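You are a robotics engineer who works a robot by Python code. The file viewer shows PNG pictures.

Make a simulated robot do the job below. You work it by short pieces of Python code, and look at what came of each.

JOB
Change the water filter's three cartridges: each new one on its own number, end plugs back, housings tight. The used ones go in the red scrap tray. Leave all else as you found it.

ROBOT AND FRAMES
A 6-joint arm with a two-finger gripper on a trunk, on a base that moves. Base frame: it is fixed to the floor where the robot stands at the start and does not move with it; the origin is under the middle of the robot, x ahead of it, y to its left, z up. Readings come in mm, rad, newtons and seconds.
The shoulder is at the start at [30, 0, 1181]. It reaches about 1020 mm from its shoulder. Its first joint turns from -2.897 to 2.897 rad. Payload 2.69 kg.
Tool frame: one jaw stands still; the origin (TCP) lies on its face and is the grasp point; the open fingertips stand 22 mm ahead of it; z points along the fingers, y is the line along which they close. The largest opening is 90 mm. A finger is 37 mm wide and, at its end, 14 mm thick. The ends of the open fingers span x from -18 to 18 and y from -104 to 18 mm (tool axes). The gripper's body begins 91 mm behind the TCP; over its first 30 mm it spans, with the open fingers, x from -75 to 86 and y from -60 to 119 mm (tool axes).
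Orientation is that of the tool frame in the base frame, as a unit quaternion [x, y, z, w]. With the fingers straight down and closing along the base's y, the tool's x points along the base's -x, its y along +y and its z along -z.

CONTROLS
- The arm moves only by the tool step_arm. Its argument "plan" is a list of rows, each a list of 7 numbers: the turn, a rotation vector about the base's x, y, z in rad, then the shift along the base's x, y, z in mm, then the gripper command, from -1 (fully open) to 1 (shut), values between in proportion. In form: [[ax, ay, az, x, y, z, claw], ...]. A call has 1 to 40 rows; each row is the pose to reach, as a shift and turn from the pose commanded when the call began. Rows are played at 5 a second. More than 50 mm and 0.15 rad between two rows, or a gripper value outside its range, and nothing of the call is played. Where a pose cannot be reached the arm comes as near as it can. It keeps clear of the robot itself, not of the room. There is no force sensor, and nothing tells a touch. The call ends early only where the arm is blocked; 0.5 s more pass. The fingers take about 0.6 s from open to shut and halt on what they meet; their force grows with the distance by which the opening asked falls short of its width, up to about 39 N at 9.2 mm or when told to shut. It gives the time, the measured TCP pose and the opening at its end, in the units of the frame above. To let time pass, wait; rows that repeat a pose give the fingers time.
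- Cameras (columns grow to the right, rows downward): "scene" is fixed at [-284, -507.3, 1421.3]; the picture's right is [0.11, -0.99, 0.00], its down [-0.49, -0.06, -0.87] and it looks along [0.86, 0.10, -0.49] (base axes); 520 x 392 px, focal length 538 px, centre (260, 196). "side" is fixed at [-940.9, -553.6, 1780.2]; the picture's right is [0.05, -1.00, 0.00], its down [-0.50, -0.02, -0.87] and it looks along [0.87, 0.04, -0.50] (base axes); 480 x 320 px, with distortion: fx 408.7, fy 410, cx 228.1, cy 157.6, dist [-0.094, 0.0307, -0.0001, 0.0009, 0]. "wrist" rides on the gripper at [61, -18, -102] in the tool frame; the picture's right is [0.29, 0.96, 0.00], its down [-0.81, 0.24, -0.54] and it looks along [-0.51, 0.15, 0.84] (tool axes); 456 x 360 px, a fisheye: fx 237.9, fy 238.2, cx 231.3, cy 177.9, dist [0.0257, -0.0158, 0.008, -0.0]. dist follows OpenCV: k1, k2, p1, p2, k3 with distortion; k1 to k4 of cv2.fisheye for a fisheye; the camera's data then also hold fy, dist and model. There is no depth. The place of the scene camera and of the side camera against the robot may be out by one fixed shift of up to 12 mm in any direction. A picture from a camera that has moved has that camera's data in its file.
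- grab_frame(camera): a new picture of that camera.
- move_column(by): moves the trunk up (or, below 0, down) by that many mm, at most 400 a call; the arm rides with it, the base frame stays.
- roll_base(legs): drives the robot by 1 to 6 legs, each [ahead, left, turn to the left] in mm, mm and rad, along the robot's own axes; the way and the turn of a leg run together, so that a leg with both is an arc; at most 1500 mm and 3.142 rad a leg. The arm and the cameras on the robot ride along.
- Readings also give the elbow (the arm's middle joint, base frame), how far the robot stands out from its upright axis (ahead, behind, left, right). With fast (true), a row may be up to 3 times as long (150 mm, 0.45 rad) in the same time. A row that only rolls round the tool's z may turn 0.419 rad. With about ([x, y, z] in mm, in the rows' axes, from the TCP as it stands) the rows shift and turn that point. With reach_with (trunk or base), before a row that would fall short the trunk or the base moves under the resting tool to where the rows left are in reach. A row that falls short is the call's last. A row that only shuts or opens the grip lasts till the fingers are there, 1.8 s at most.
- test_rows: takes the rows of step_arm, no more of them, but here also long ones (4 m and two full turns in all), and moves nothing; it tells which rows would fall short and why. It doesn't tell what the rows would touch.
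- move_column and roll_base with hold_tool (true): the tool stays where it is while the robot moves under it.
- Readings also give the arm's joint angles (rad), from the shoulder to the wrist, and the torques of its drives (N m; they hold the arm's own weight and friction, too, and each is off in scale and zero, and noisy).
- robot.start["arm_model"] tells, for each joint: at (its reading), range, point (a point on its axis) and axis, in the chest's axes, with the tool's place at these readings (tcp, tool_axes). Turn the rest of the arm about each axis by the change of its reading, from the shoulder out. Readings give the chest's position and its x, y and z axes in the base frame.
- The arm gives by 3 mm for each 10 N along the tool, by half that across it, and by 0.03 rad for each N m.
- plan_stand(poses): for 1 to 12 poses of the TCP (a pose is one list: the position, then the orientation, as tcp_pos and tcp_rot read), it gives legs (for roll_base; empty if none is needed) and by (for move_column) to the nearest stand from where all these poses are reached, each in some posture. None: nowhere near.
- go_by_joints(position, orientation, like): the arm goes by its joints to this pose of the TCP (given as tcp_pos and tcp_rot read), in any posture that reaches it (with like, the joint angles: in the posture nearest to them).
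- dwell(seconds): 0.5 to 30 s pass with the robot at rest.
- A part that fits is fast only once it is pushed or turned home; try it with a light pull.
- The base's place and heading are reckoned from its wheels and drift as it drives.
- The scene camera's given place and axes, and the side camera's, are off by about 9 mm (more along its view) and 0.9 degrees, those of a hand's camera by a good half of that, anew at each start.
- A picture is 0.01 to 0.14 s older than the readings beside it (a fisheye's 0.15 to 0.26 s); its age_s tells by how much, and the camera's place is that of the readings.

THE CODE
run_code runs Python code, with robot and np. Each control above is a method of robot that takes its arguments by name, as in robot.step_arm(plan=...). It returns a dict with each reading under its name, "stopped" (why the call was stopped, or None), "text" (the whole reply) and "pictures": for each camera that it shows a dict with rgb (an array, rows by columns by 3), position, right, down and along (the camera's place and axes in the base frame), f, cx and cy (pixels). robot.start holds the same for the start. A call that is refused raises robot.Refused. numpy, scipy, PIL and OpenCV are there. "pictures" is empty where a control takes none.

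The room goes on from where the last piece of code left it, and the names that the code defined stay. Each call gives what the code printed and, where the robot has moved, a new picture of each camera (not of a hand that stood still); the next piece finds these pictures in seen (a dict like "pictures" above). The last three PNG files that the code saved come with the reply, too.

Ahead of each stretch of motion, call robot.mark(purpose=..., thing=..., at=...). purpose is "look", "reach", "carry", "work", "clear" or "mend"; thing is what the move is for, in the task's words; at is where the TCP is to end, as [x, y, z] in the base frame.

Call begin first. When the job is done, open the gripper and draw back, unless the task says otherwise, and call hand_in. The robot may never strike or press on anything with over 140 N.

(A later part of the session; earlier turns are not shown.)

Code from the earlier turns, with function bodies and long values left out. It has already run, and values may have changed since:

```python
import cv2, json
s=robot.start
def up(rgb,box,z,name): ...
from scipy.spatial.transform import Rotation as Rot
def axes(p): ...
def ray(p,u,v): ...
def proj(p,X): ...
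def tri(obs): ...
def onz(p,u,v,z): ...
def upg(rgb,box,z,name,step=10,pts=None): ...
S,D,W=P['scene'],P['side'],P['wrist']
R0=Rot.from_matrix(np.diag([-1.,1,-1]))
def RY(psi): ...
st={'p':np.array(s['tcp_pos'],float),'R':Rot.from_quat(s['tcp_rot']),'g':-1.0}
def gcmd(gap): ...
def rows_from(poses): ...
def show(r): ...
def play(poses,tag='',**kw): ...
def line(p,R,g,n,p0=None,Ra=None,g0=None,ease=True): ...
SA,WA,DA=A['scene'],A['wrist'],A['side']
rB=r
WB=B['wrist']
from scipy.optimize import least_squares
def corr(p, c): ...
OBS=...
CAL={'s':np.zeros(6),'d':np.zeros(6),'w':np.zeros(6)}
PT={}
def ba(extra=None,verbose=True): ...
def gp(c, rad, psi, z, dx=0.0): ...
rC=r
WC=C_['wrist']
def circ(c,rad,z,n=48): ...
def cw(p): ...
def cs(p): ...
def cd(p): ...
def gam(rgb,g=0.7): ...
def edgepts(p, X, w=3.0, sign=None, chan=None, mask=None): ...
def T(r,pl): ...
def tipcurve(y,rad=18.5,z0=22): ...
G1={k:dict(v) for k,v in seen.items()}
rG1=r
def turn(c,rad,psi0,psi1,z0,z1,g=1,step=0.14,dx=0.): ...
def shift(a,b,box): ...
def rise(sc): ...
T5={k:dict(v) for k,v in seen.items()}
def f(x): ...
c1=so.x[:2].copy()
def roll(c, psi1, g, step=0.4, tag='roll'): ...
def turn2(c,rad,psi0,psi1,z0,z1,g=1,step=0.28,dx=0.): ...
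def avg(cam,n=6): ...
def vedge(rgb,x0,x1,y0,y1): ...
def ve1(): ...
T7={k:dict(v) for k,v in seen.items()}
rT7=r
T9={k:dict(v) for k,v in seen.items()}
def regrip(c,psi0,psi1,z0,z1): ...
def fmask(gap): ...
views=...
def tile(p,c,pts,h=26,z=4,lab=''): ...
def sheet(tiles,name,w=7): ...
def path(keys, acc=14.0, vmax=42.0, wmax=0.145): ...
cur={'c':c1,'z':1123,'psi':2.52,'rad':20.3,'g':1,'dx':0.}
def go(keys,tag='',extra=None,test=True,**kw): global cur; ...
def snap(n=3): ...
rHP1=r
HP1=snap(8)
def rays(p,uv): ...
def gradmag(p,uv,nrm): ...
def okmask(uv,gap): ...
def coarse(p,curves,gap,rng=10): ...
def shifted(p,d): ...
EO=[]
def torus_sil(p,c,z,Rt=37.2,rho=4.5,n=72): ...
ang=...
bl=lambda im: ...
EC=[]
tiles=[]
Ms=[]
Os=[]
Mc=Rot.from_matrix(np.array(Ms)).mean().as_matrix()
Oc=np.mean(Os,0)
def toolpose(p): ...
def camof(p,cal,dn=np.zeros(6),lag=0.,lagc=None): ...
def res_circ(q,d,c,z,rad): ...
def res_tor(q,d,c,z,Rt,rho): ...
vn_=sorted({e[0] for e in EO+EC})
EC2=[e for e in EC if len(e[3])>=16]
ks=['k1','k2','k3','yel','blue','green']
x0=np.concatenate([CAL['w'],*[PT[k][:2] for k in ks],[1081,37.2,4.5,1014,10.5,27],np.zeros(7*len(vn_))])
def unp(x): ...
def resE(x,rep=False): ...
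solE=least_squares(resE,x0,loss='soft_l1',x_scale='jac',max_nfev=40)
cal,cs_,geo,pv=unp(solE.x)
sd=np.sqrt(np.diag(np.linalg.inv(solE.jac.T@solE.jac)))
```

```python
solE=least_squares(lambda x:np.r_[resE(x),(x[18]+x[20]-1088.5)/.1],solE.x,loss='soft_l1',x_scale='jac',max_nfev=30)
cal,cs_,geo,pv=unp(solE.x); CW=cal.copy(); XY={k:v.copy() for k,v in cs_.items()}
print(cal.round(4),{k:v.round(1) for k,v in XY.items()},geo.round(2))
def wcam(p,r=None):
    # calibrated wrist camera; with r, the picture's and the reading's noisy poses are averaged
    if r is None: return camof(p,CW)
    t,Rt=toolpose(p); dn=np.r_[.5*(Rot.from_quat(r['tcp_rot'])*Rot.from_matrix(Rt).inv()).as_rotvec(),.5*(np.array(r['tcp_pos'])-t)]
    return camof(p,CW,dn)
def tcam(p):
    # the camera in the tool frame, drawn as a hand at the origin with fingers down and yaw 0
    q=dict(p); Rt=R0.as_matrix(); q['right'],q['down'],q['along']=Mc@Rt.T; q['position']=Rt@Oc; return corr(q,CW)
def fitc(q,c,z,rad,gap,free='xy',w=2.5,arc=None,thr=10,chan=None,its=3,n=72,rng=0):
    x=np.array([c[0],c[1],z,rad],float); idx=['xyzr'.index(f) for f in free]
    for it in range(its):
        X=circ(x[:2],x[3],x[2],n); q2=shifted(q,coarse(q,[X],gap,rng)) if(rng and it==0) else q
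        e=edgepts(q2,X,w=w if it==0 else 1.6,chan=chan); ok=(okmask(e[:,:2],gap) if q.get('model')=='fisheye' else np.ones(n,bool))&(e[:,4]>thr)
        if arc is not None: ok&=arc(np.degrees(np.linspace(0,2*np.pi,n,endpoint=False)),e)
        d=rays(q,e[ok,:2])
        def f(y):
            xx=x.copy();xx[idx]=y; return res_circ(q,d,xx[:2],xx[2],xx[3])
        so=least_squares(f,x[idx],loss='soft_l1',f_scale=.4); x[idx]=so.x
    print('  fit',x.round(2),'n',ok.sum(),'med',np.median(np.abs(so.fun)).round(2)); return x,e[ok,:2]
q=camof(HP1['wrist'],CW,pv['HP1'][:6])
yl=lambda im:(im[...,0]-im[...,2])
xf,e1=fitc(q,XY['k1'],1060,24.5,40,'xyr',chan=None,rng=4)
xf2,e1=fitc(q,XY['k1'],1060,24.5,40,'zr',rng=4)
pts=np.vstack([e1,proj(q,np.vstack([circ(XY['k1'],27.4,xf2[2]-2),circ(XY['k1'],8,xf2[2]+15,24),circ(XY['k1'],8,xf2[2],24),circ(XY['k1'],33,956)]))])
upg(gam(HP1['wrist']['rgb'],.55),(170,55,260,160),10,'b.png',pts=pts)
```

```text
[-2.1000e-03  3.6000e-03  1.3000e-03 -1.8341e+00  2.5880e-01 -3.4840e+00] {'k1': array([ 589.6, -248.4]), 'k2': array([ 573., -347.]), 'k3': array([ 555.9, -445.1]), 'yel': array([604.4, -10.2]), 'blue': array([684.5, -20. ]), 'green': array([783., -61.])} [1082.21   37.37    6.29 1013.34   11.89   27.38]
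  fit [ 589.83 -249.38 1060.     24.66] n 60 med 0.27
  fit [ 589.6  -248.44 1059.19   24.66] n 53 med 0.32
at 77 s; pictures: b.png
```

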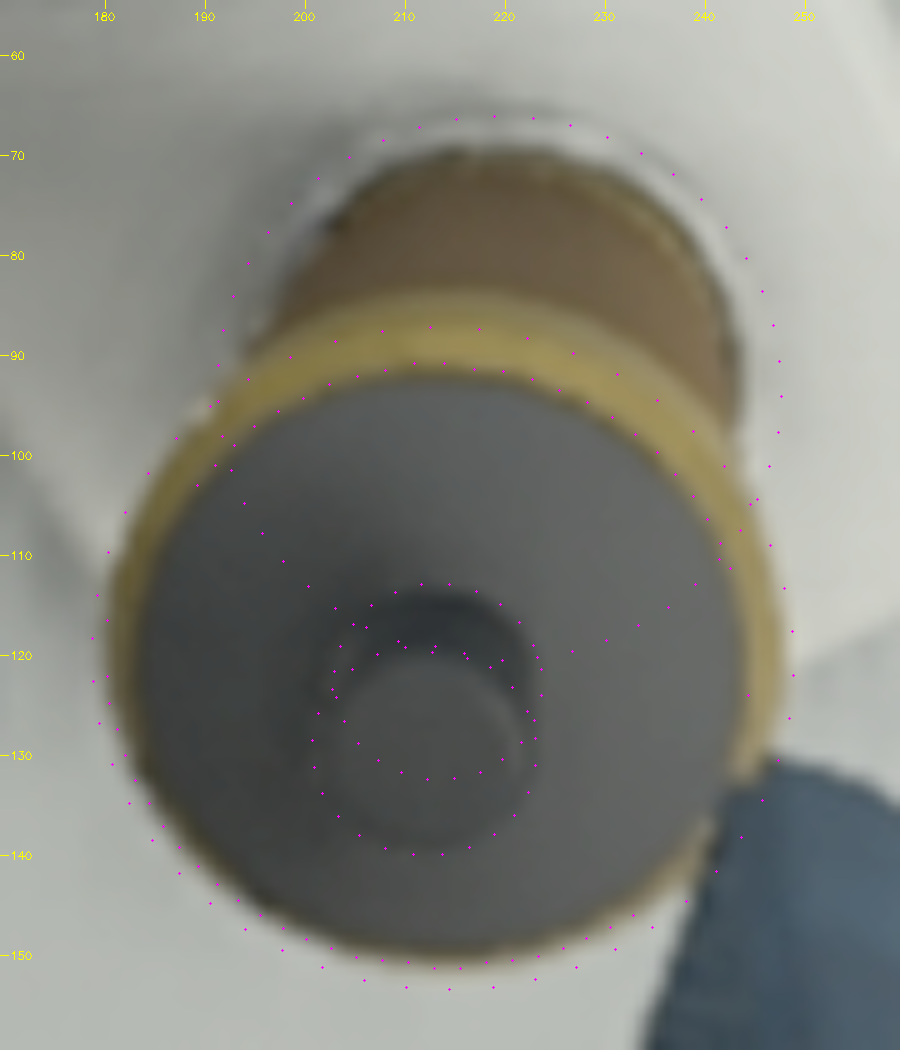

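```python
OFF=c1-XY['k1']; print(OFF)
robot.mark(purpose='reach',thing='end plug 1',at=list(gp(c1,7.8,0.62,1080)))
r=go([{'z':1092,'rad':11,'g':gcmd(28),'v':20,'b':4},{'z':1080.5,'rad':9,'v':7,'b':1},{'z':1080,'rad':7.8,'g':gcmd(22),'v':3}],'plug',extra=[1])
PG1=snap(6); rPG1=r
upg(gam(PG1['scene']['rgb'],.6),(140,70,205,135),12,'a.png')
upg(gam(PG1['wrist']['rgb'],.55),(160,70,280,200),7,'b.png')
```

```text
[ 0.46919885 -0.8927974 ]
6 rows
t 78.6 stop None tcp [584.8, -243.1, 1086.9] err [-0.7 -0.1  6.9] [0.008 0.002 0.004] gap 13.6
  j [0.414, 0.613, 0.0, 1.515, 0.007, 1.016, -1.042] tq [0.56, -26.22, 0.8, -7.76, 0.28, -0.2, -0.05]
at 79 s; pictures: scene, wrist, side, a.png, b.png
```

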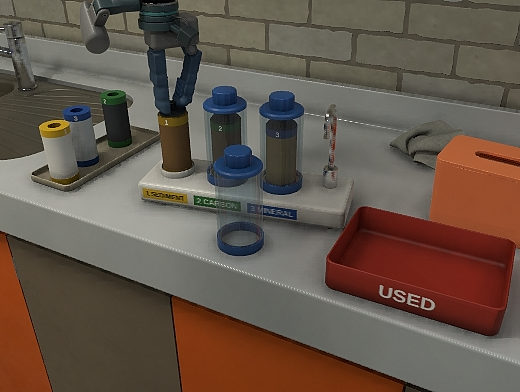

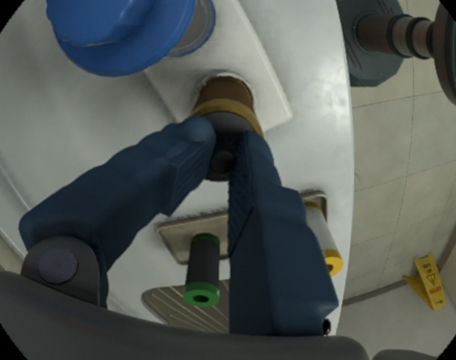

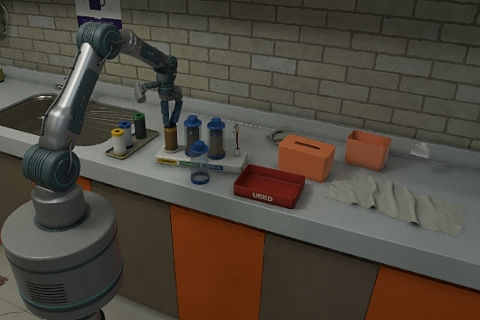

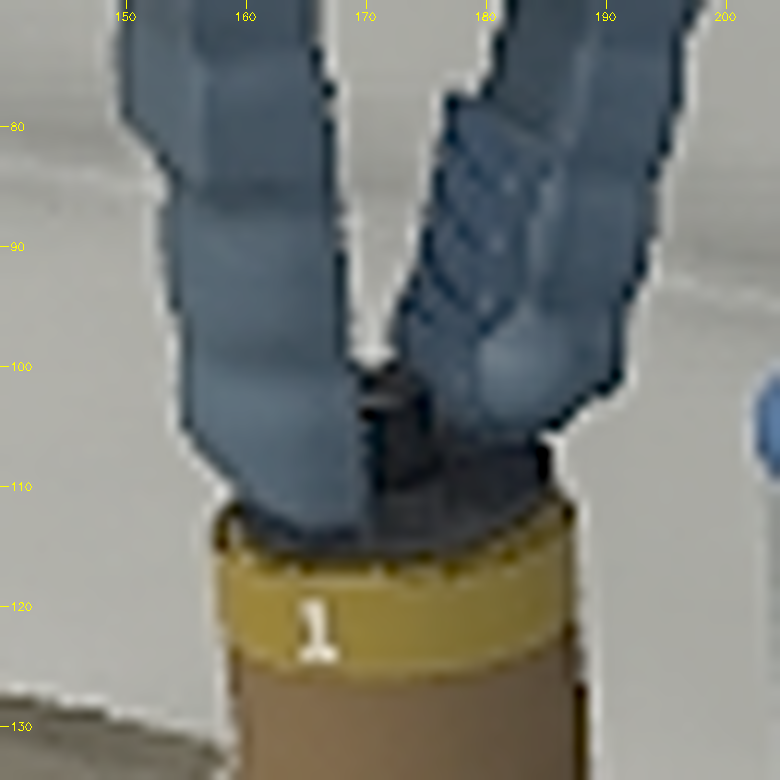

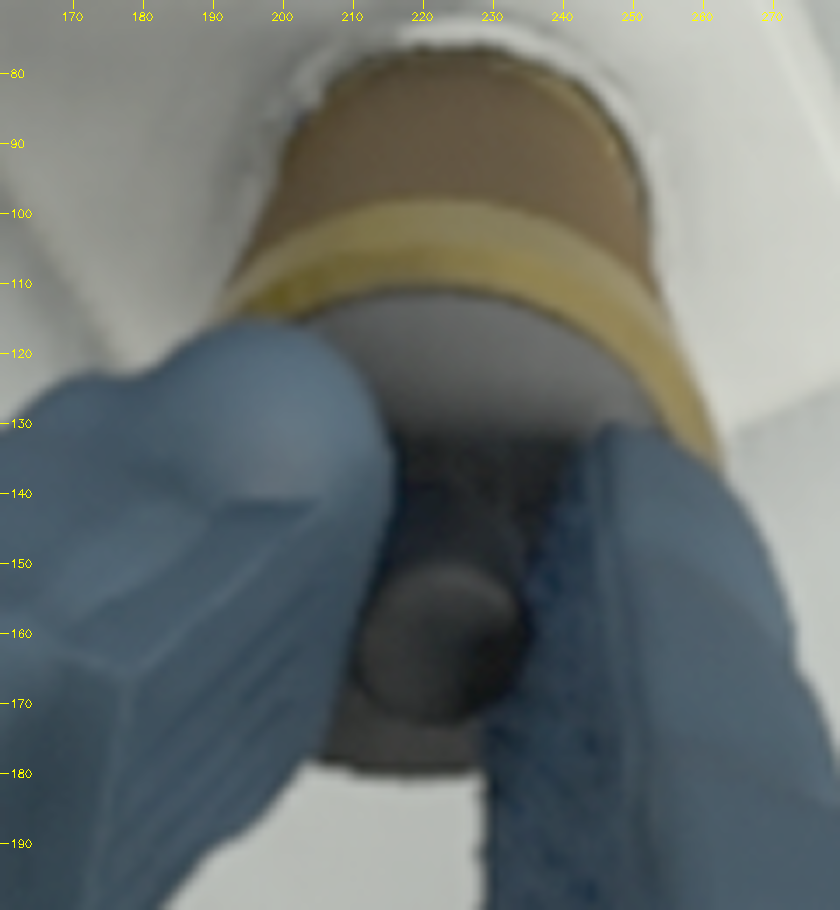

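```python
PG1=snap(10)
upg(np.hstack([gam(HP1['scene']['rgb'],.55)[90:135,150:195],gam(PG1['scene']['rgb'],.55)[90:135,150:195]]),(0,0,90,45),15,'a.png',5)
q=wcam(PG1['wrist'],rPG1)
pts=proj(q,np.vstack([circ(XY['k1'],24.6,1059.2),circ(XY['k1'],27,1057),circ(XY['k1'],7.7,1074.2,24),circ(XY['k1'],33,956)]))
upg(gam(PG1['wrist']['rgb'],.5),(170,65,280,195),8,'b.png',pts=pts)
rr=robot.grab_frame(camera='side'); print({k:v for k,v in rr.items() if k not in('pictures','text')})
```

```text
{'stopped': None, 'taken': ''}
at 79 s; pictures: a.png, b.png
```

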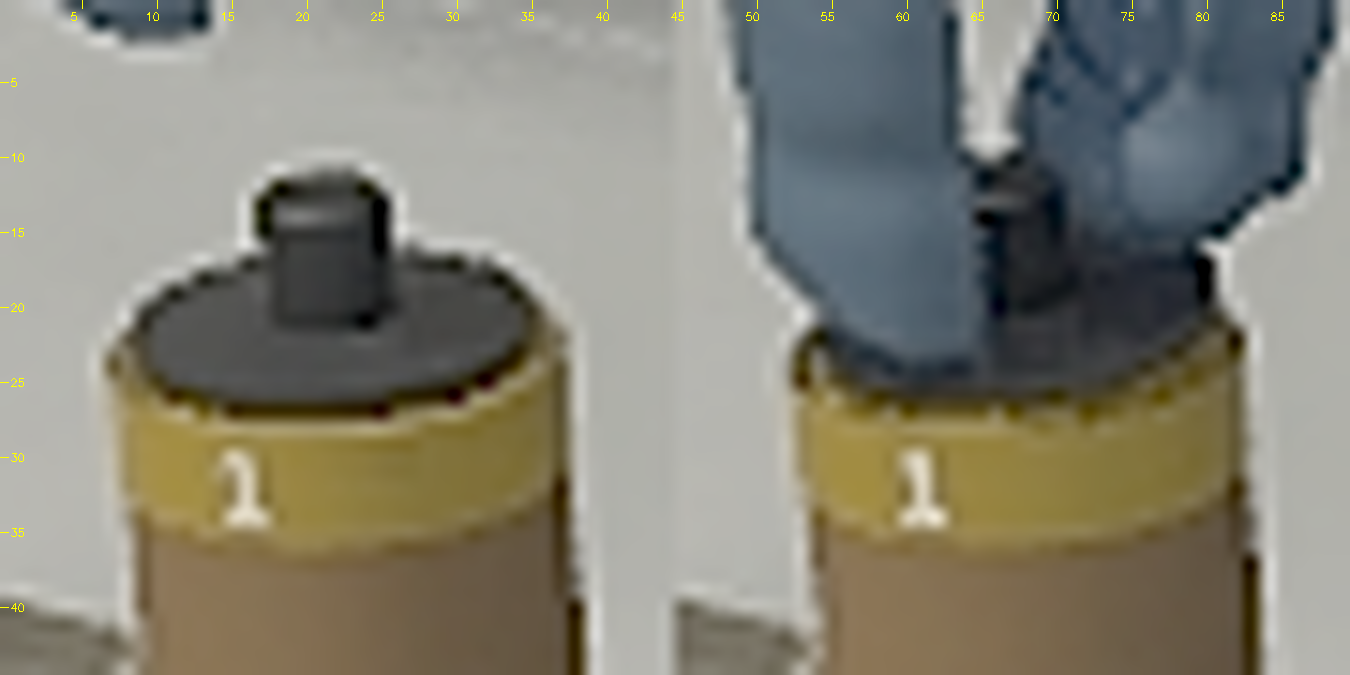

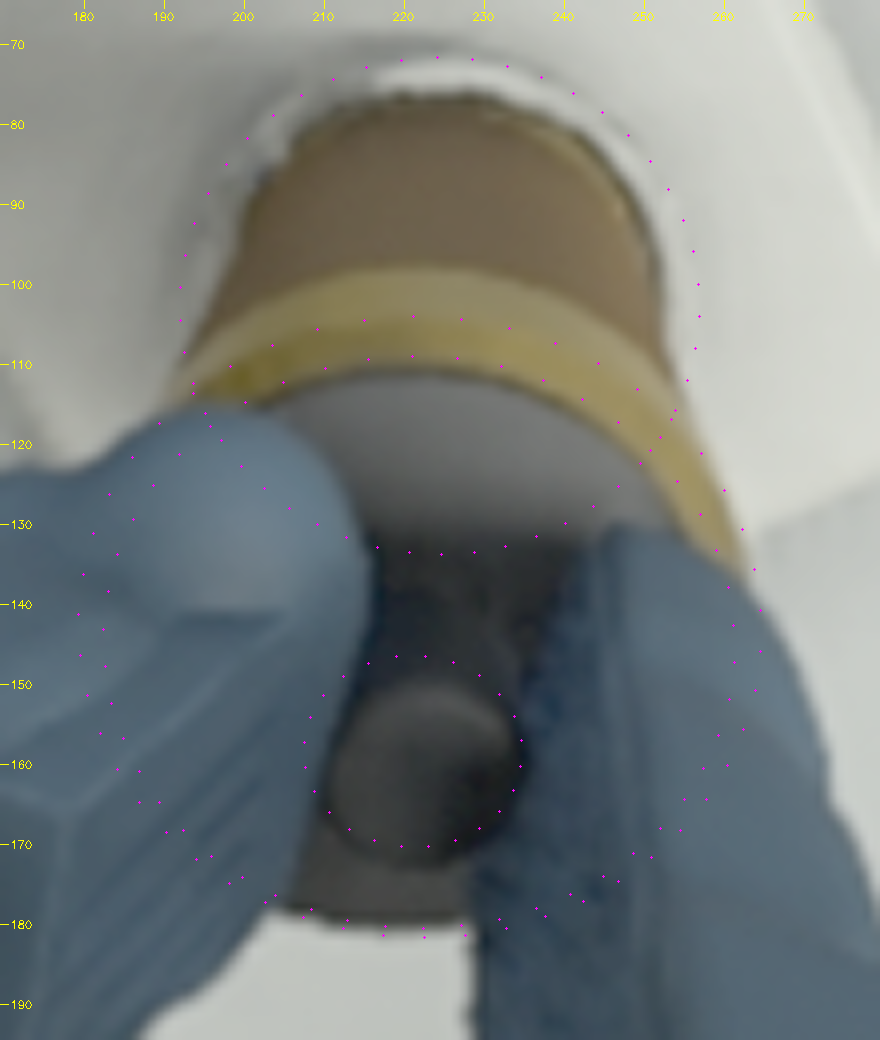

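```python
robot.mark(purpose='carry',thing='end plug 1',at=list(gp(XY['yel'],7.8,0.4,1042)))
r=go([{'z':1097,'v':7},{'z':1130,'v':18}],'pluglift')
PL1=snap(10); rPL1=r
upg(gam(PL1['scene']['rgb'],.55),(140,55,205,130),13,'a.png',5)
upg(gam(PL1['wrist']['rgb'],.5),(170,65,280,195),8,'b.png')
```

```text
6 rows
t 80.1 stop None tcp [584.1, -242.5, 1131.3] err [-1.4  0.5  1.3] [0.007 0.004 0.004] gap 13.6
  j [0.414, 0.562, 0.0, 1.471, 0.005, 1.11, -1.038] tq [1.26, -34.23, 1.03, -11.34, 0.29, 0.27, -0.08]
at 80 s; pictures: scene, wrist, side, a.png, b.png
```

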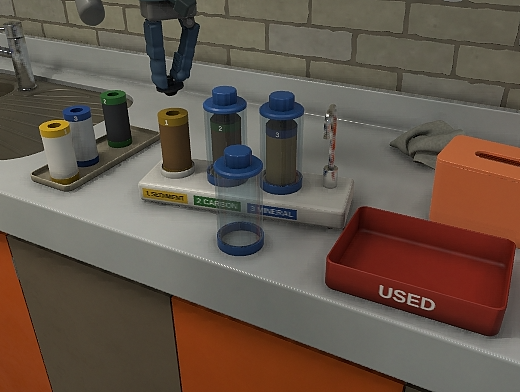

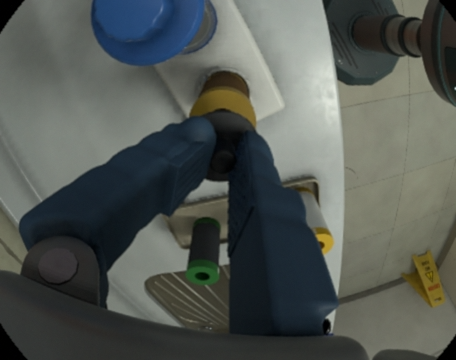

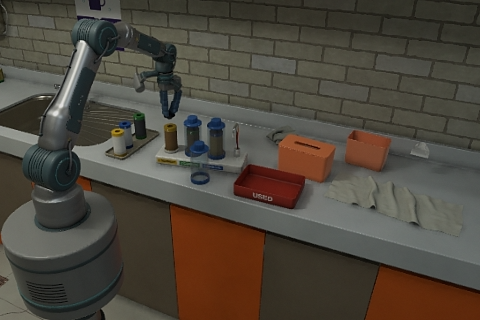

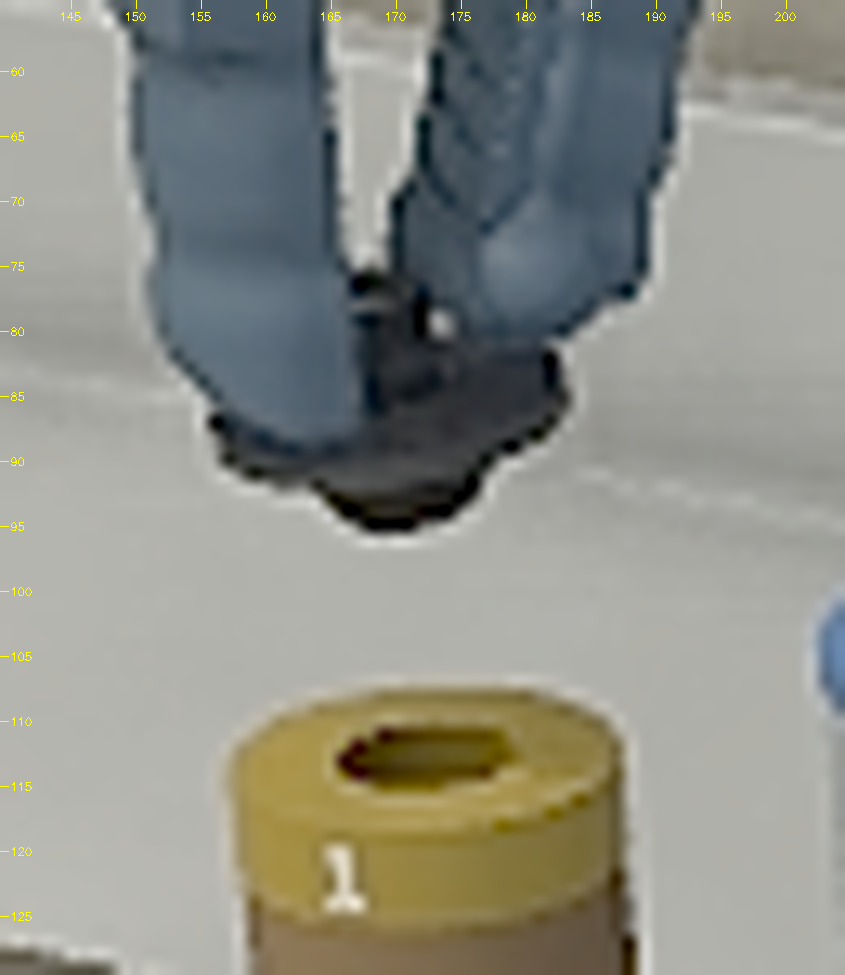

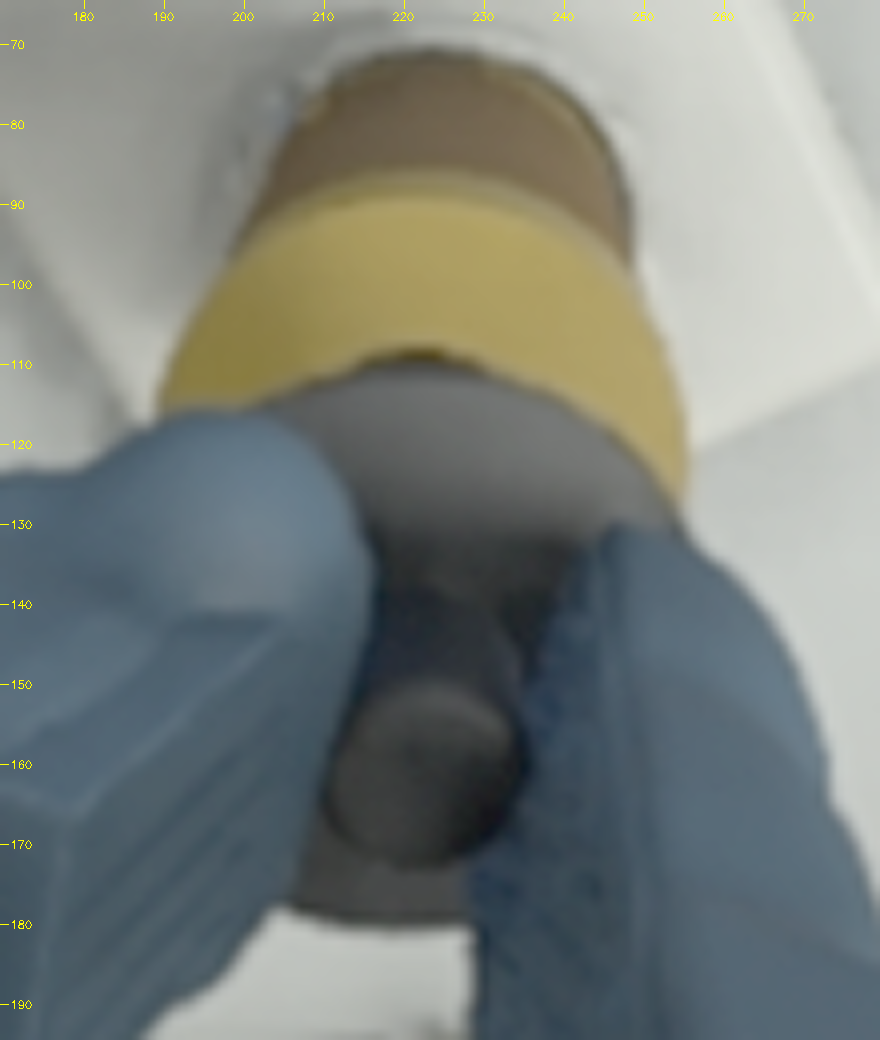

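```python
P3={k:np.r_[XY[k],1109. if k[0]=='k' else 1013.3] for k in XY}
def fS(x):
    q=corr(SA,x[:6]); o=[]
    for k in P3:
        X=P3[k]+([0,0,x[6]] if k[0]=='k' else 0); o+=list((proj(q,X)[0]-OBS[k]['S'])/.3)
    return np.r_[o,x[:3]/.012,x[3:6]/8,x[6]/1.5]
so=least_squares(fS,np.r_[CAL['s'],0]); print(so.x.round(4),(so.fun[:12]*.3).round(2)); CAL['s']=so.x[:6]
qs=cs(PL1['scene'])
xo,e=fitc(qs,XY['k1'],1057,11.9,0,'z',w=1.5); print(xo)
def c3(c,n,rad,h=0,N=48):
    n=np.array(n,float);n/=np.linalg.norm(n); a=np.cross(n,[0,1,0]);a/=np.linalg.norm(a); b=np.cross(n,a); t=np.linspace(0,2*np.pi,N,endpoint=False)
    return np.array(c)+h*n+rad*(np.outer(np.cos(t),a)+np.outer(np.sin(t),b))
# plug in the hand frame (fingers down, yaw 0, TCP at origin)
def plugpts(x):
    n=[x[3],x[4],1]; return [c3(x[:3],n,24.5),c3(x[:3],n,24.5,-1.8),c3(x[:3],n,7.2,15.5,24),c3(x[:3],n,11,-13,24)]
def toW(r,X): return np.array(r['tcp_pos'])+(Rot.from_quat(r['tcp_rot'])*R0.inv()).apply(X)
xp=np.array([0,-8,-24,0,.1])
qt=tcam(PL1['wrist'])
upg(gam(PL1['wrist']['rgb'],.5),(170,95,280,195),8,'b.png',pts=proj(qt,np.vstack(plugpts(xp)[:3])))
upg(gam(PL1['scene']['rgb'],.55),(140,65,205,130),13,'a.png',5,pts=proj(qs,np.vstack([toW(rPL1,np.vstack(plugpts(xp))),circ(XY['k1'],27,xo[2]),circ(XY['k1'],11.9,xo[2],24)])))
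```

```text
[-2.0300e-02 -4.4000e-03  1.5000e-03  2.7125e+00  4.2058e+00 -4.2603e+00
 -1.6236e+00] [ 0.26 -0.18  0.19 -0.14 -0.28  0.16 -0.3   0.11  0.08  0.11  0.07 -0.04]
  fit [ 589.6  -248.44 1054.74   11.9 ] n 72 med 0.09
[ 589.60106394 -248.43972176 1054.74026562   11.9       ]
at 80 s; pictures: b.png, a.png
```

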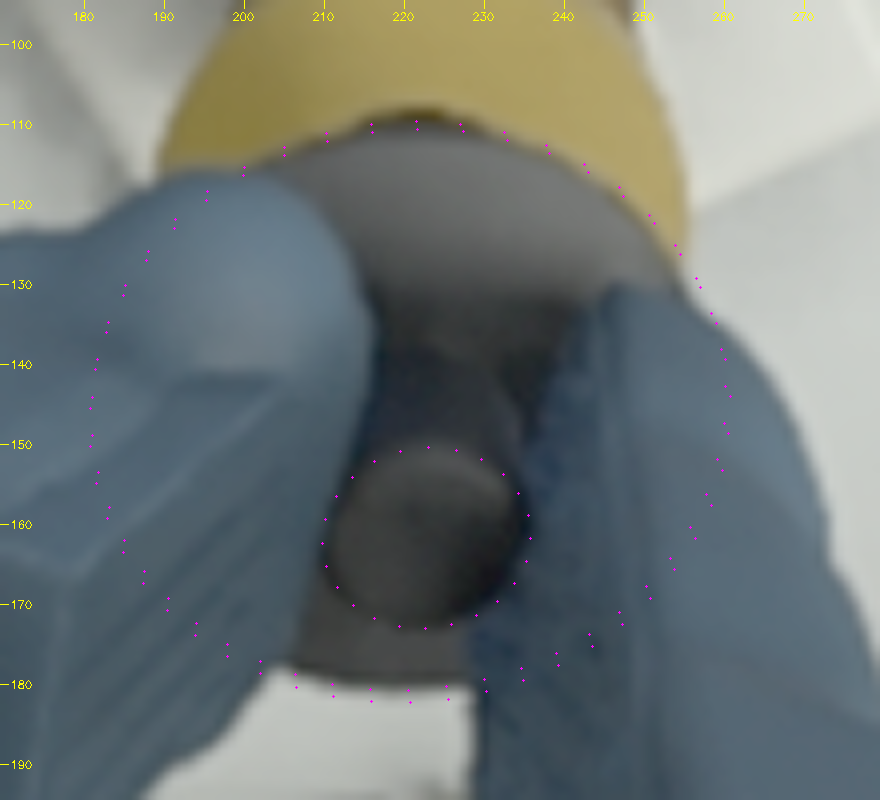

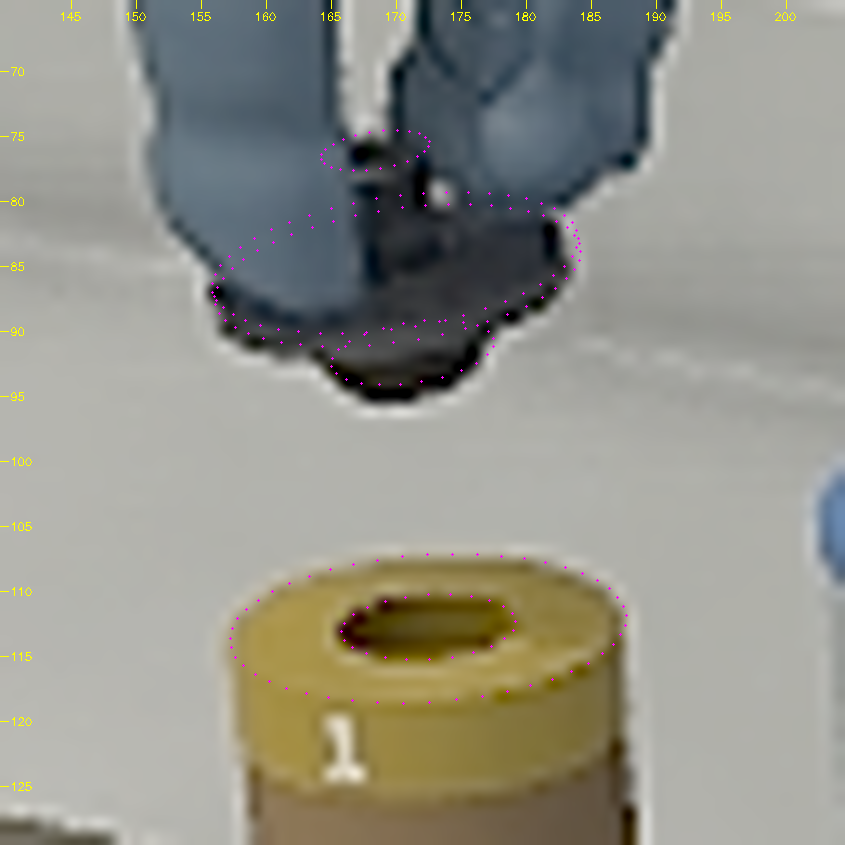

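```python
def pose(p):
    # p: cx, cy, z, psi, rad, g, dx, tl, ty, hz
    Q=Rot.from_rotvec([0,0,p[3]])*Rot.from_rotvec([p[7],p[8],0])
    return np.array([p[0],p[1],p[2]-p[9]])+Q.apply([p[6],p[4],p[9]]),Q*R0,float(p[5])
KEYS=('c','z','psi','rad','g','dx','tl','ty','hz')
def path(keys,acc=14.,vmax=42.,wmax=0.143):
    K=[];prev=None
    for k in keys:
        d=dict(prev) if prev else {'dx':0.,'tl':0.,'ty':0.,'hz':25.}; d['v']=vmax; d['b']=0; d.update(k); K.append(d); prev=d
    Q=np.array([[k['c'][0],k['c'][1]]+[k[n] for n in KEYS[1:]] for k in K],float)
    L=[max(np.linalg.norm((Q[i+1]-Q[i])[[0,1,2,4]]),np.linalg.norm((Q[i+1]-Q[i])[[3,7,8]])*60,1e-3) for i in range(len(K)-1)]
    pts=[Q[0]];vs=[K[1]['v']];cu=Q[0]
    for i in range(1,len(K)):
        b=K[i]['b'] if i<len(K)-1 else 0
        if b>0:
            fa=min(b/L[i-1],.5 if i>1 else .9);fb=min(b/L[i],.5 if i<len(K)-2 else .9); a_=Q[i]+(Q[i-1]-Q[i])*fa; b_=Q[i]+(Q[i+1]-Q[i])*fb
        else: a_=Q[i]
        for t in np.linspace(0,1,41)[1:]: pts.append(cu+(a_-cu)*t); vs.append(K[i]['v'])
        cu=a_
        if b>0:
            for t in np.linspace(0,1,41)[1:]: pts.append((1-t)**2*a_+2*t*(1-t)*Q[i]+t*t*b_); vs.append(K[i]['v']*(1-t)+K[i+1]['v']*t)
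            cu=b_
    pts=np.array(pts);vs=np.array(vs,float)
    X=np.array([pose(p)[0] for p in pts])
    ds=np.maximum(np.linalg.norm(np.diff(X,axis=0),axis=1),1e-6); dp=np.linalg.norm(np.diff(pts[:,[3,7,8]],axis=0),axis=1)
    ds=np.maximum(ds,dp*60)
    v=np.minimum(vs[1:],wmax*ds/np.maximum(dp,1e-9)); v[ds<1e-5]=1e3
    u=0
    for i in range(len(v)): u=min(v[i],np.sqrt(u*u+2*acc*ds[i])); v[i]=max(u,.5)
    u=0
    for i in range(len(v))[::-1]: u=min(v[i],np.sqrt(u*u+2*acc*ds[i])); v[i]=max(u,.5)
    t=np.concatenate([[0],np.cumsum(ds/v)]); n=int(np.ceil(t[-1]))
    path.last=K[-1]
    return [pose([np.interp(t[-1]*j/n,t,pts[:,m]) for m in range(10)]) for j in range(1,n+1)]
def go(keys,tag='',extra=None,test=True,pre=None,**kw):
    global cur
    a=path([cur]+keys,**kw); last={k:path.last[k] for k in KEYS}
    if pre is not None: a=[(st['p'].copy(),st['R'],g) for g in pre]+a
    if extra is not None:
        a+=[(a[-1][0],a[-1][1],g) for g in extra]; last['g']=extra[-1]
    if test:
        tx=robot.test_rows(plan=[[float(x) for x in row] for row in rows_from(a[:40])])['text']
        if 'every row' not in tx: print(tx); raise Exception('reach')
    print(len(a),'rows'); r=play(a,tag)
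    if not r['stopped']: cur=last
    else: raise Exception('stopped')
    return r
cy_=XY['yel']+OFF
r=go([{'c':cy_*.9+c1*.1,'z':1110,'psi':0.4,'tl':.1,'rad':8,'b':45},{'c':cy_,'z':1062,'v':22}],'plughover')
PH1=snap(10); rPH1=r
qs=cs(PH1['scene']); q=wcam(PH1['wrist'],r); xp=np.array([0,-8,-25,0,.1])
top=lambda c,z:np.vstack([circ(c,27.2,z),circ(c,11.9,z,24)])
upg(gam(PH1['scene']['rgb'],.55),(25,85,90,145),13,'a.png',5,pts=proj(qs,np.vstack([toW(r,np.vstack(plugpts(xp))),top(XY['yel'],1013.3)])))
upg(gam(PH1['wrist']['rgb'],.5),(160,75,280,195),8,'b.png',pts=proj(q,top(XY['yel'],1013.3)))
```

```text
9 rows
t 82.9 stop None tcp [602.2, -6.5, 1063.4] err [-0.5 -0.5  0.7] [ 0.001 -0.006  0.001] gap 13.6
  j [0.049, 0.581, 0.0, 1.642, 0.112, 0.958, -0.518] tq [1.07, -33.33, 1.26, -10.62, 0.46, 0.33, 0.08]
at 83 s; pictures: scene, wrist, side, a.png, b.png
```

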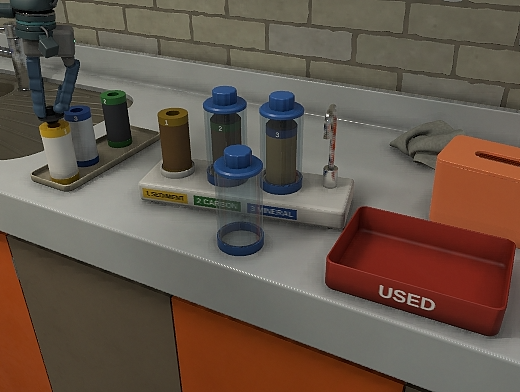

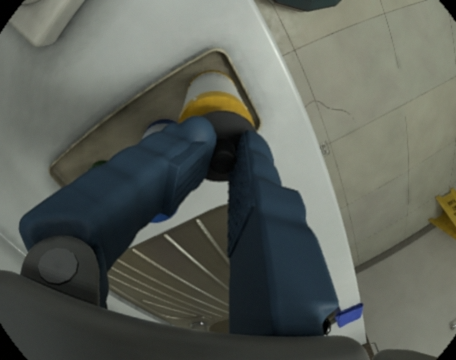

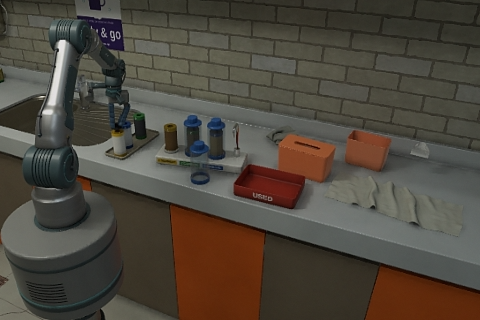

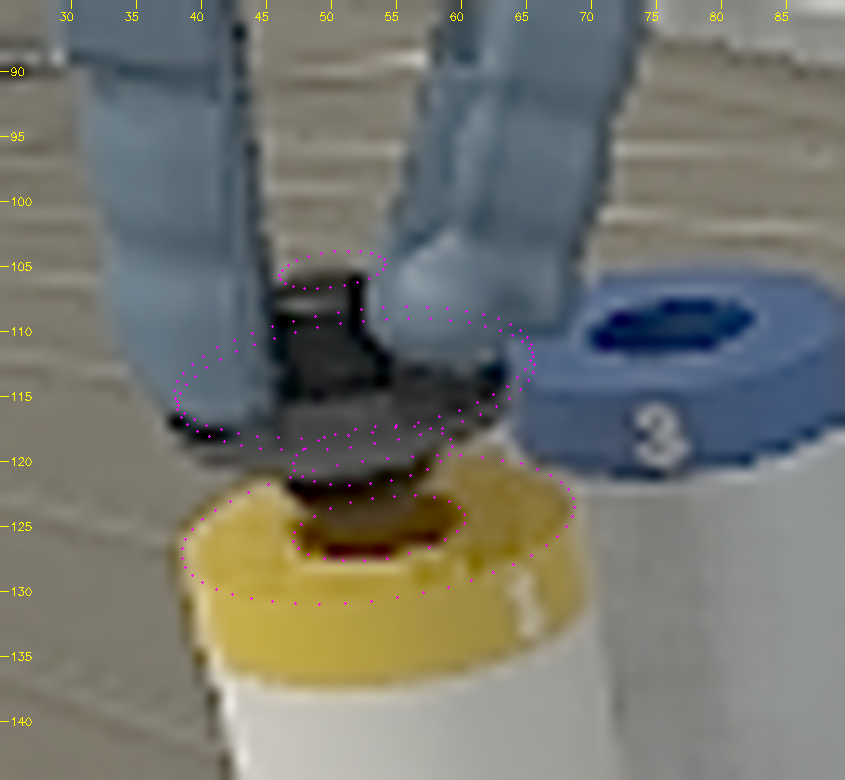

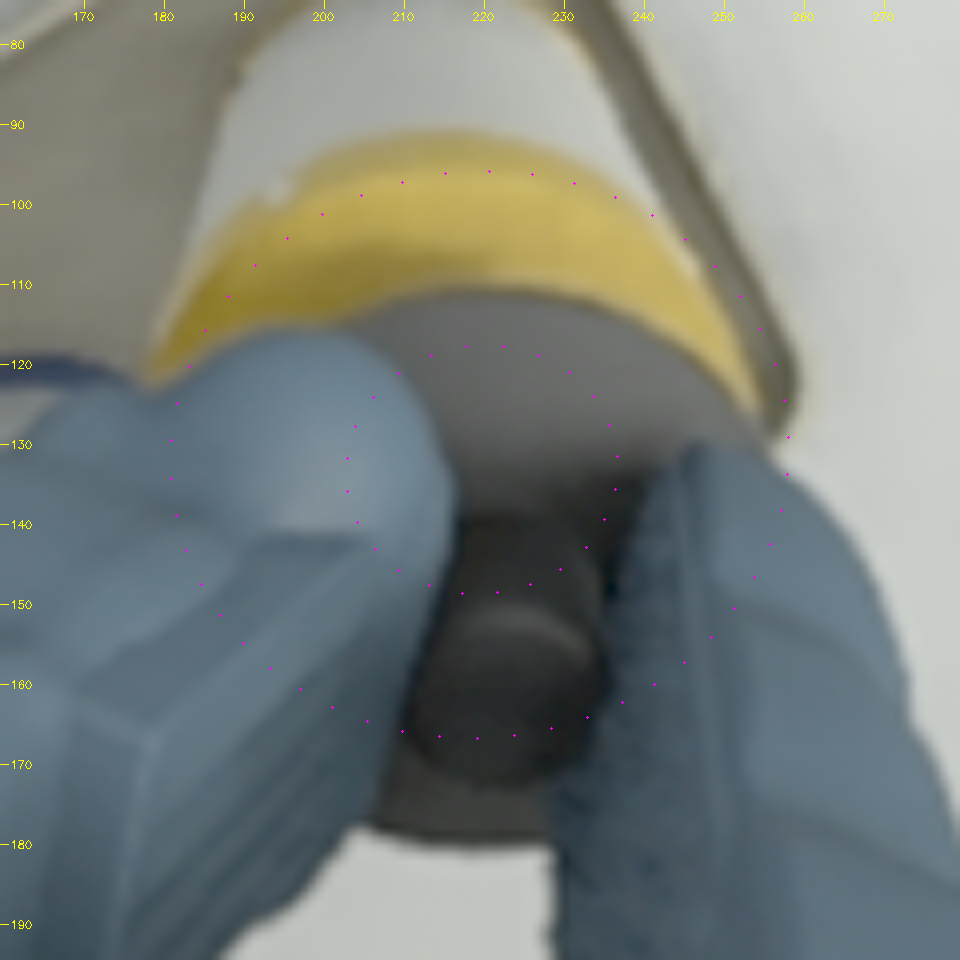

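```python
def fmask(gap):
    m=np.zeros((360,456),np.uint8)
    cv2.fillPoly(m,[np.array([[241,126],[262,130],[276,150],[286,183],[302,188],[312,230],[342,305],[340,360],[222,360],[223,170]])],1)
    sh=(gap-40)*1.8; dy=max(0,40-gap)*.55
    cv2.fillPoly(m,[np.array([[0,225],[20-sh*.5,180+dy],[70-sh*.8,145-sh*.2+dy],[115-sh,108-max(sh,0)*.1+dy],[150-sh,96+dy],[174-sh,108+dy],[172-sh,165+dy*.5],[145-sh*.8,208+dy*.5],[108,250],[110,305],[230,325],[456,320],[456,360],[0,360]]).astype(np.int32)],1)
    return m
for z in(1013.3,1016.3):
    x,e=fitc(q,XY['yel']+[.7,-1.7],z,27.2,13.6,'xy',arc=lambda a,e:e[:,1]<113,thr=5,n=120,w=2.2)
    print(' plug centre',toW(r,xp[:3]).round(1),'stem',toW(r,xp[:3]+[0,-1.3,-13]).round(1))
x2,e2=fitc(q,x[:2],1016.3-13.5,27.2,13.6,'xy',arc=lambda a,e:e[:,1]<112,thr=5,n=120,w=1.5)
upg(gam(PH1['wrist']['rgb'],.5),(160,75,280,135),10,'b.png',pts=np.vstack([e,e2]))
```

```text
fit [ 605.69  -12.71 1013.3    27.2 ] n 29 med 0.34
 plug centre [ 604.5  -11.5 1037.7] stem [ 604.6  -11.5 1024.7]
  fit [ 605.11  -13.16 1016.3    27.2 ] n 27 med 0.31
 plug centre [ 604.5  -11.5 1037.7] stem [ 604.6  -11.5 1024.7]
  fit [ 605.5   -13.32 1002.8    27.2 ] n 35 med 0.12
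at 83 s; pictures: b.png
```

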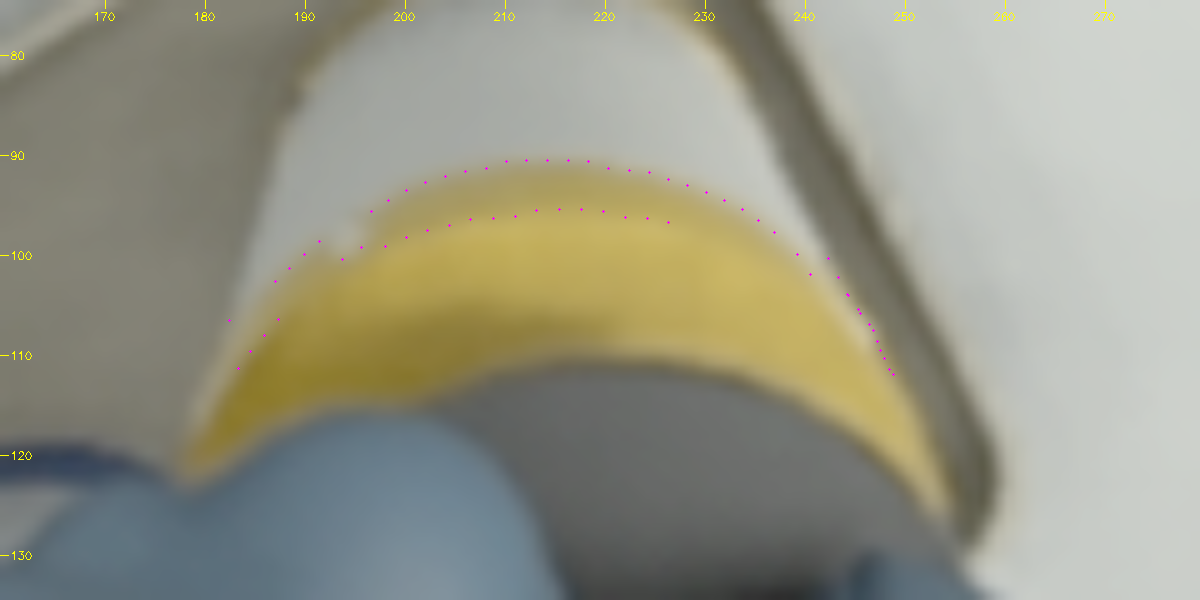

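```python
def ccam(p,pp=None,R=None):
    pp=st['p'] if pp is None else pp; R=st['R'] if R is None else R
    q=dict(p); Rt=R.as_matrix(); q['right'],q['down'],q['along']=Mc@Rt.T; q['position']=pp+[0,0,1.]+Rt@Oc; return corr(q,CW)
qc=ccam(PH1['wrist'])
x2,e2=fitc(qc,cy_+[.6,-1.8],1016.3-13.5,27.2,13.6,'xy',arc=lambda a,e:e[:,1]<112,thr=5,n=120,w=2)
print(x2[:2]-cy_)
cy2=x2[:2].copy()
robot.mark(purpose='carry',thing='end plug 1',at=list(gp(cy2,7.8,0.4,1043)))
r=go([{'c':cy2,'z':1059,'v':4,'b':1},{'z':1043,'v':5}],'plugin')
PI1=snap(8); rPI1=r
upg(gam(PI1['scene']['rgb'],.55),(25,90,90,150),13,'a.png',5)
upg(gam(PI1['wrist']['rgb'],.5),(160,75,280,195),7,'b.png')
```

```text
fit [ 606.05  -13.35 1002.8    27.2 ] n 35 med 0.14
[ 1.17453374 -2.28865597]
5 rows
t 84.2 stop None tcp [604.1, -6.8, 1046.1] err [0.2 1.5 2.4] [ 0.001 -0.006  0.001] gap 13.6
  j [0.051, 0.609, 0.0, 1.648, 0.113, 0.927, -0.522] tq [0.31, -33.09, 0.86, -9.82, 0.4, 0.06, -0.05]
at 84 s; pictures: scene, wrist, side, a.png, b.png
```

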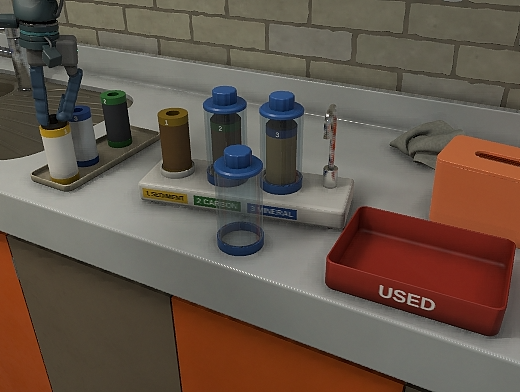

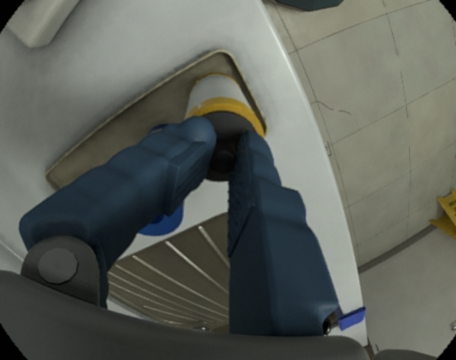

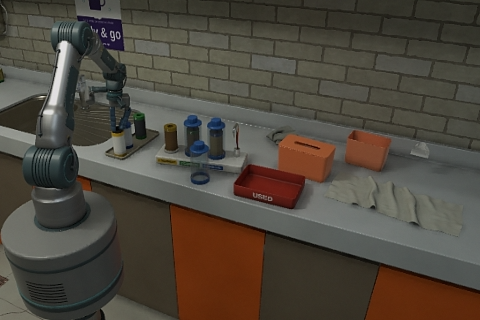

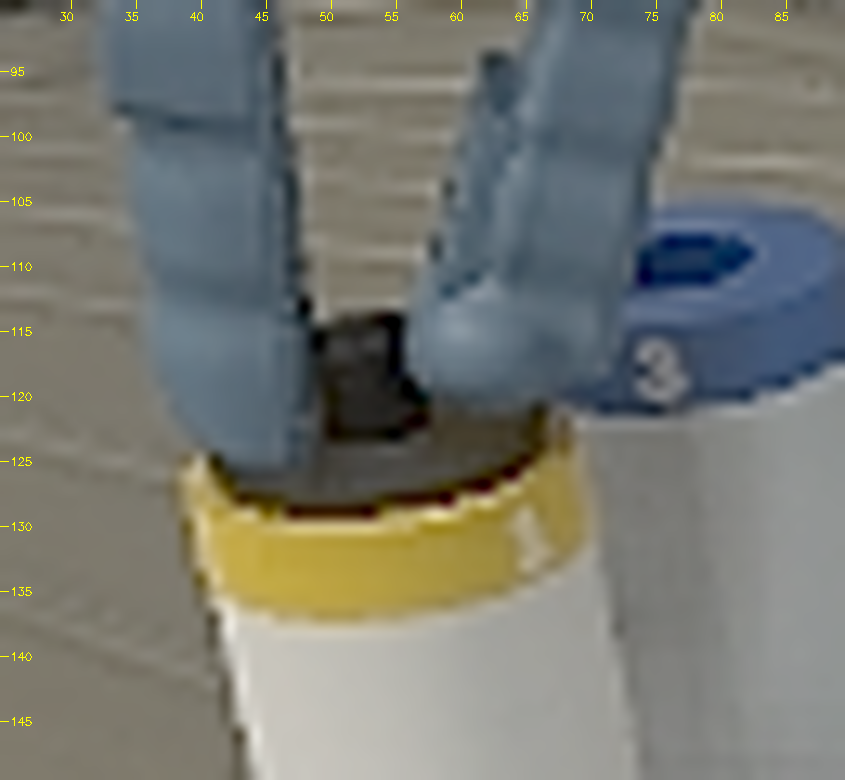

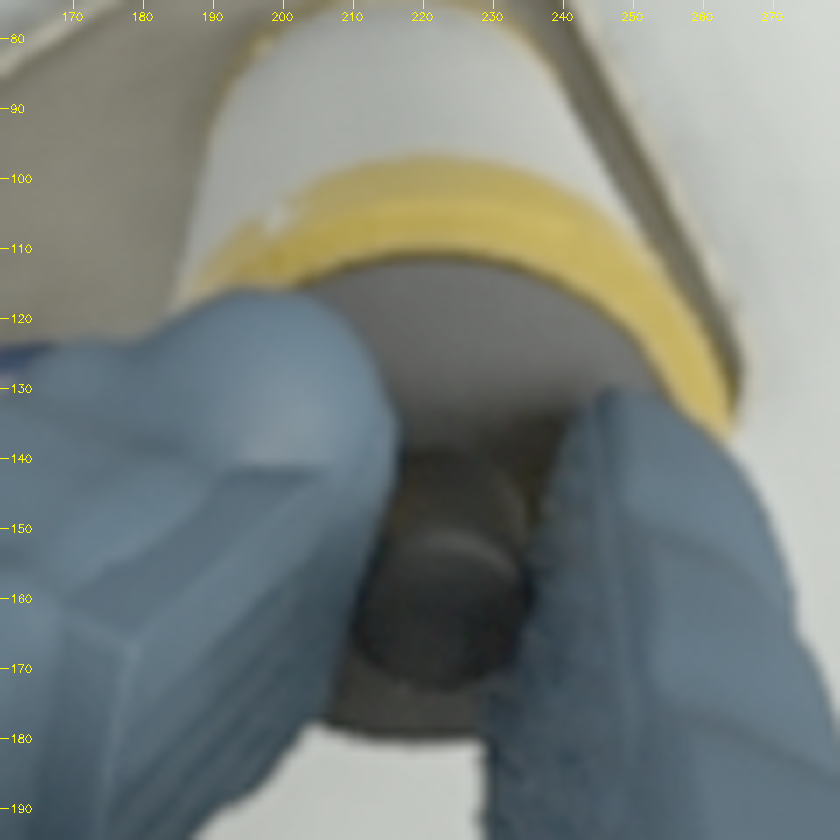

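```python
r=go([{'z':1040.5,'v':3}],'seat')
robot.mark(purpose='clear',thing='end plug 1',at=list(gp(cy2,11,0.4,1075)))
r=go([{'z':1044,'v':4}],'open',pre=[gcmd(26)]*1) if False else None
cur['g']=gcmd(25)
r=play([(pose([*cy2,1042,.4,8,0,0,.1,0,25])[0],st['R'],gcmd(25)),(pose([*cy2,1043,.4,8,0,0,.1,0,25])[0],st['R'],gcmd(25))],'open'); cur['z']=1043
robot.mark(purpose='reach',thing='used cartridge 1',at=list(gp(c1,27,0.62,1044)))
r=go([{'z':1050,'rad':9.5,'v':7,'b':2},{'z':1105,'rad':12,'b':35},{'c':c1+[2,30],'z':1112,'psi':.62,'tl':0,'rad':30.5,'g':gcmd(63),'b':22},{'c':c1,'z':1092,'v':18}],'hoverold')
HO1=snap(6); rHO1=r
qc=ccam(HO1['wrist'])
x,e=fitc(qc,c1,1056,11.9,63,'xy'); x2,e2=fitc(qc,c1,1056,27.2,63,'xy');x3,e3=fitc(qc,c1,1056,27.2,63,'xyz'); print(c1)
upg(gam(HO1['wrist']['rgb'],.6),(130,60,260,190),7,'b.png',pts=np.vstack([e,e2]))
upg(gam(HO1['scene']['rgb'],.6),(25,60,215,190),6,'a.png')
```

```text
1 rows
t 84.5 stop None tcp [603.8, -6.9, 1045.9] err [-0.1  1.4  4.7] [-0.003 -0.005  0.001] gap 13.6
  j [0.051, 0.609, 0.0, 1.646, 0.112, 0.925, -0.52] tq [0.07, -27.99, 0.57, -8.15, 0.16, -0.42, 0.0]
t 85.3 stop None tcp [604.4, -6.8, 1046.2] err [0.5 1.5 2.5] [-0.004 -0.003  0.001] gap 25.9
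  j [0.049, 0.609, 0.0, 1.644, 0.11, 0.927, -0.518] tq [1.24, -33.26, 1.38, -8.94, 0.3, 0.03, -0.03]
10 rows
t 88.5 stop None tcp [570.0, -225.7, 1093.1] err [-2.3 -1.2  1.1] [ 0.     0.    -0.002] gap 62.8
  j [0.394, 0.552, 0.0, 1.6, 0.0, 0.988, -1.012] tq [0.46, -32.48, 0.85, -10.49, 0.29, 0.07, 0.07]
  fit [ 592.   -247.82 1056.     11.9 ] n 72 med 0.36
  fit [ 591.36 -248.39 1056.     27.2 ] n 53 med 0.38
  fit [ 588.79 -249.5  1059.81   27.2 ] n 51 med 0.43
[ 590.07026279 -249.33251916]
at 89 s; pictures: scene, wrist, side, b.png, a.png
```

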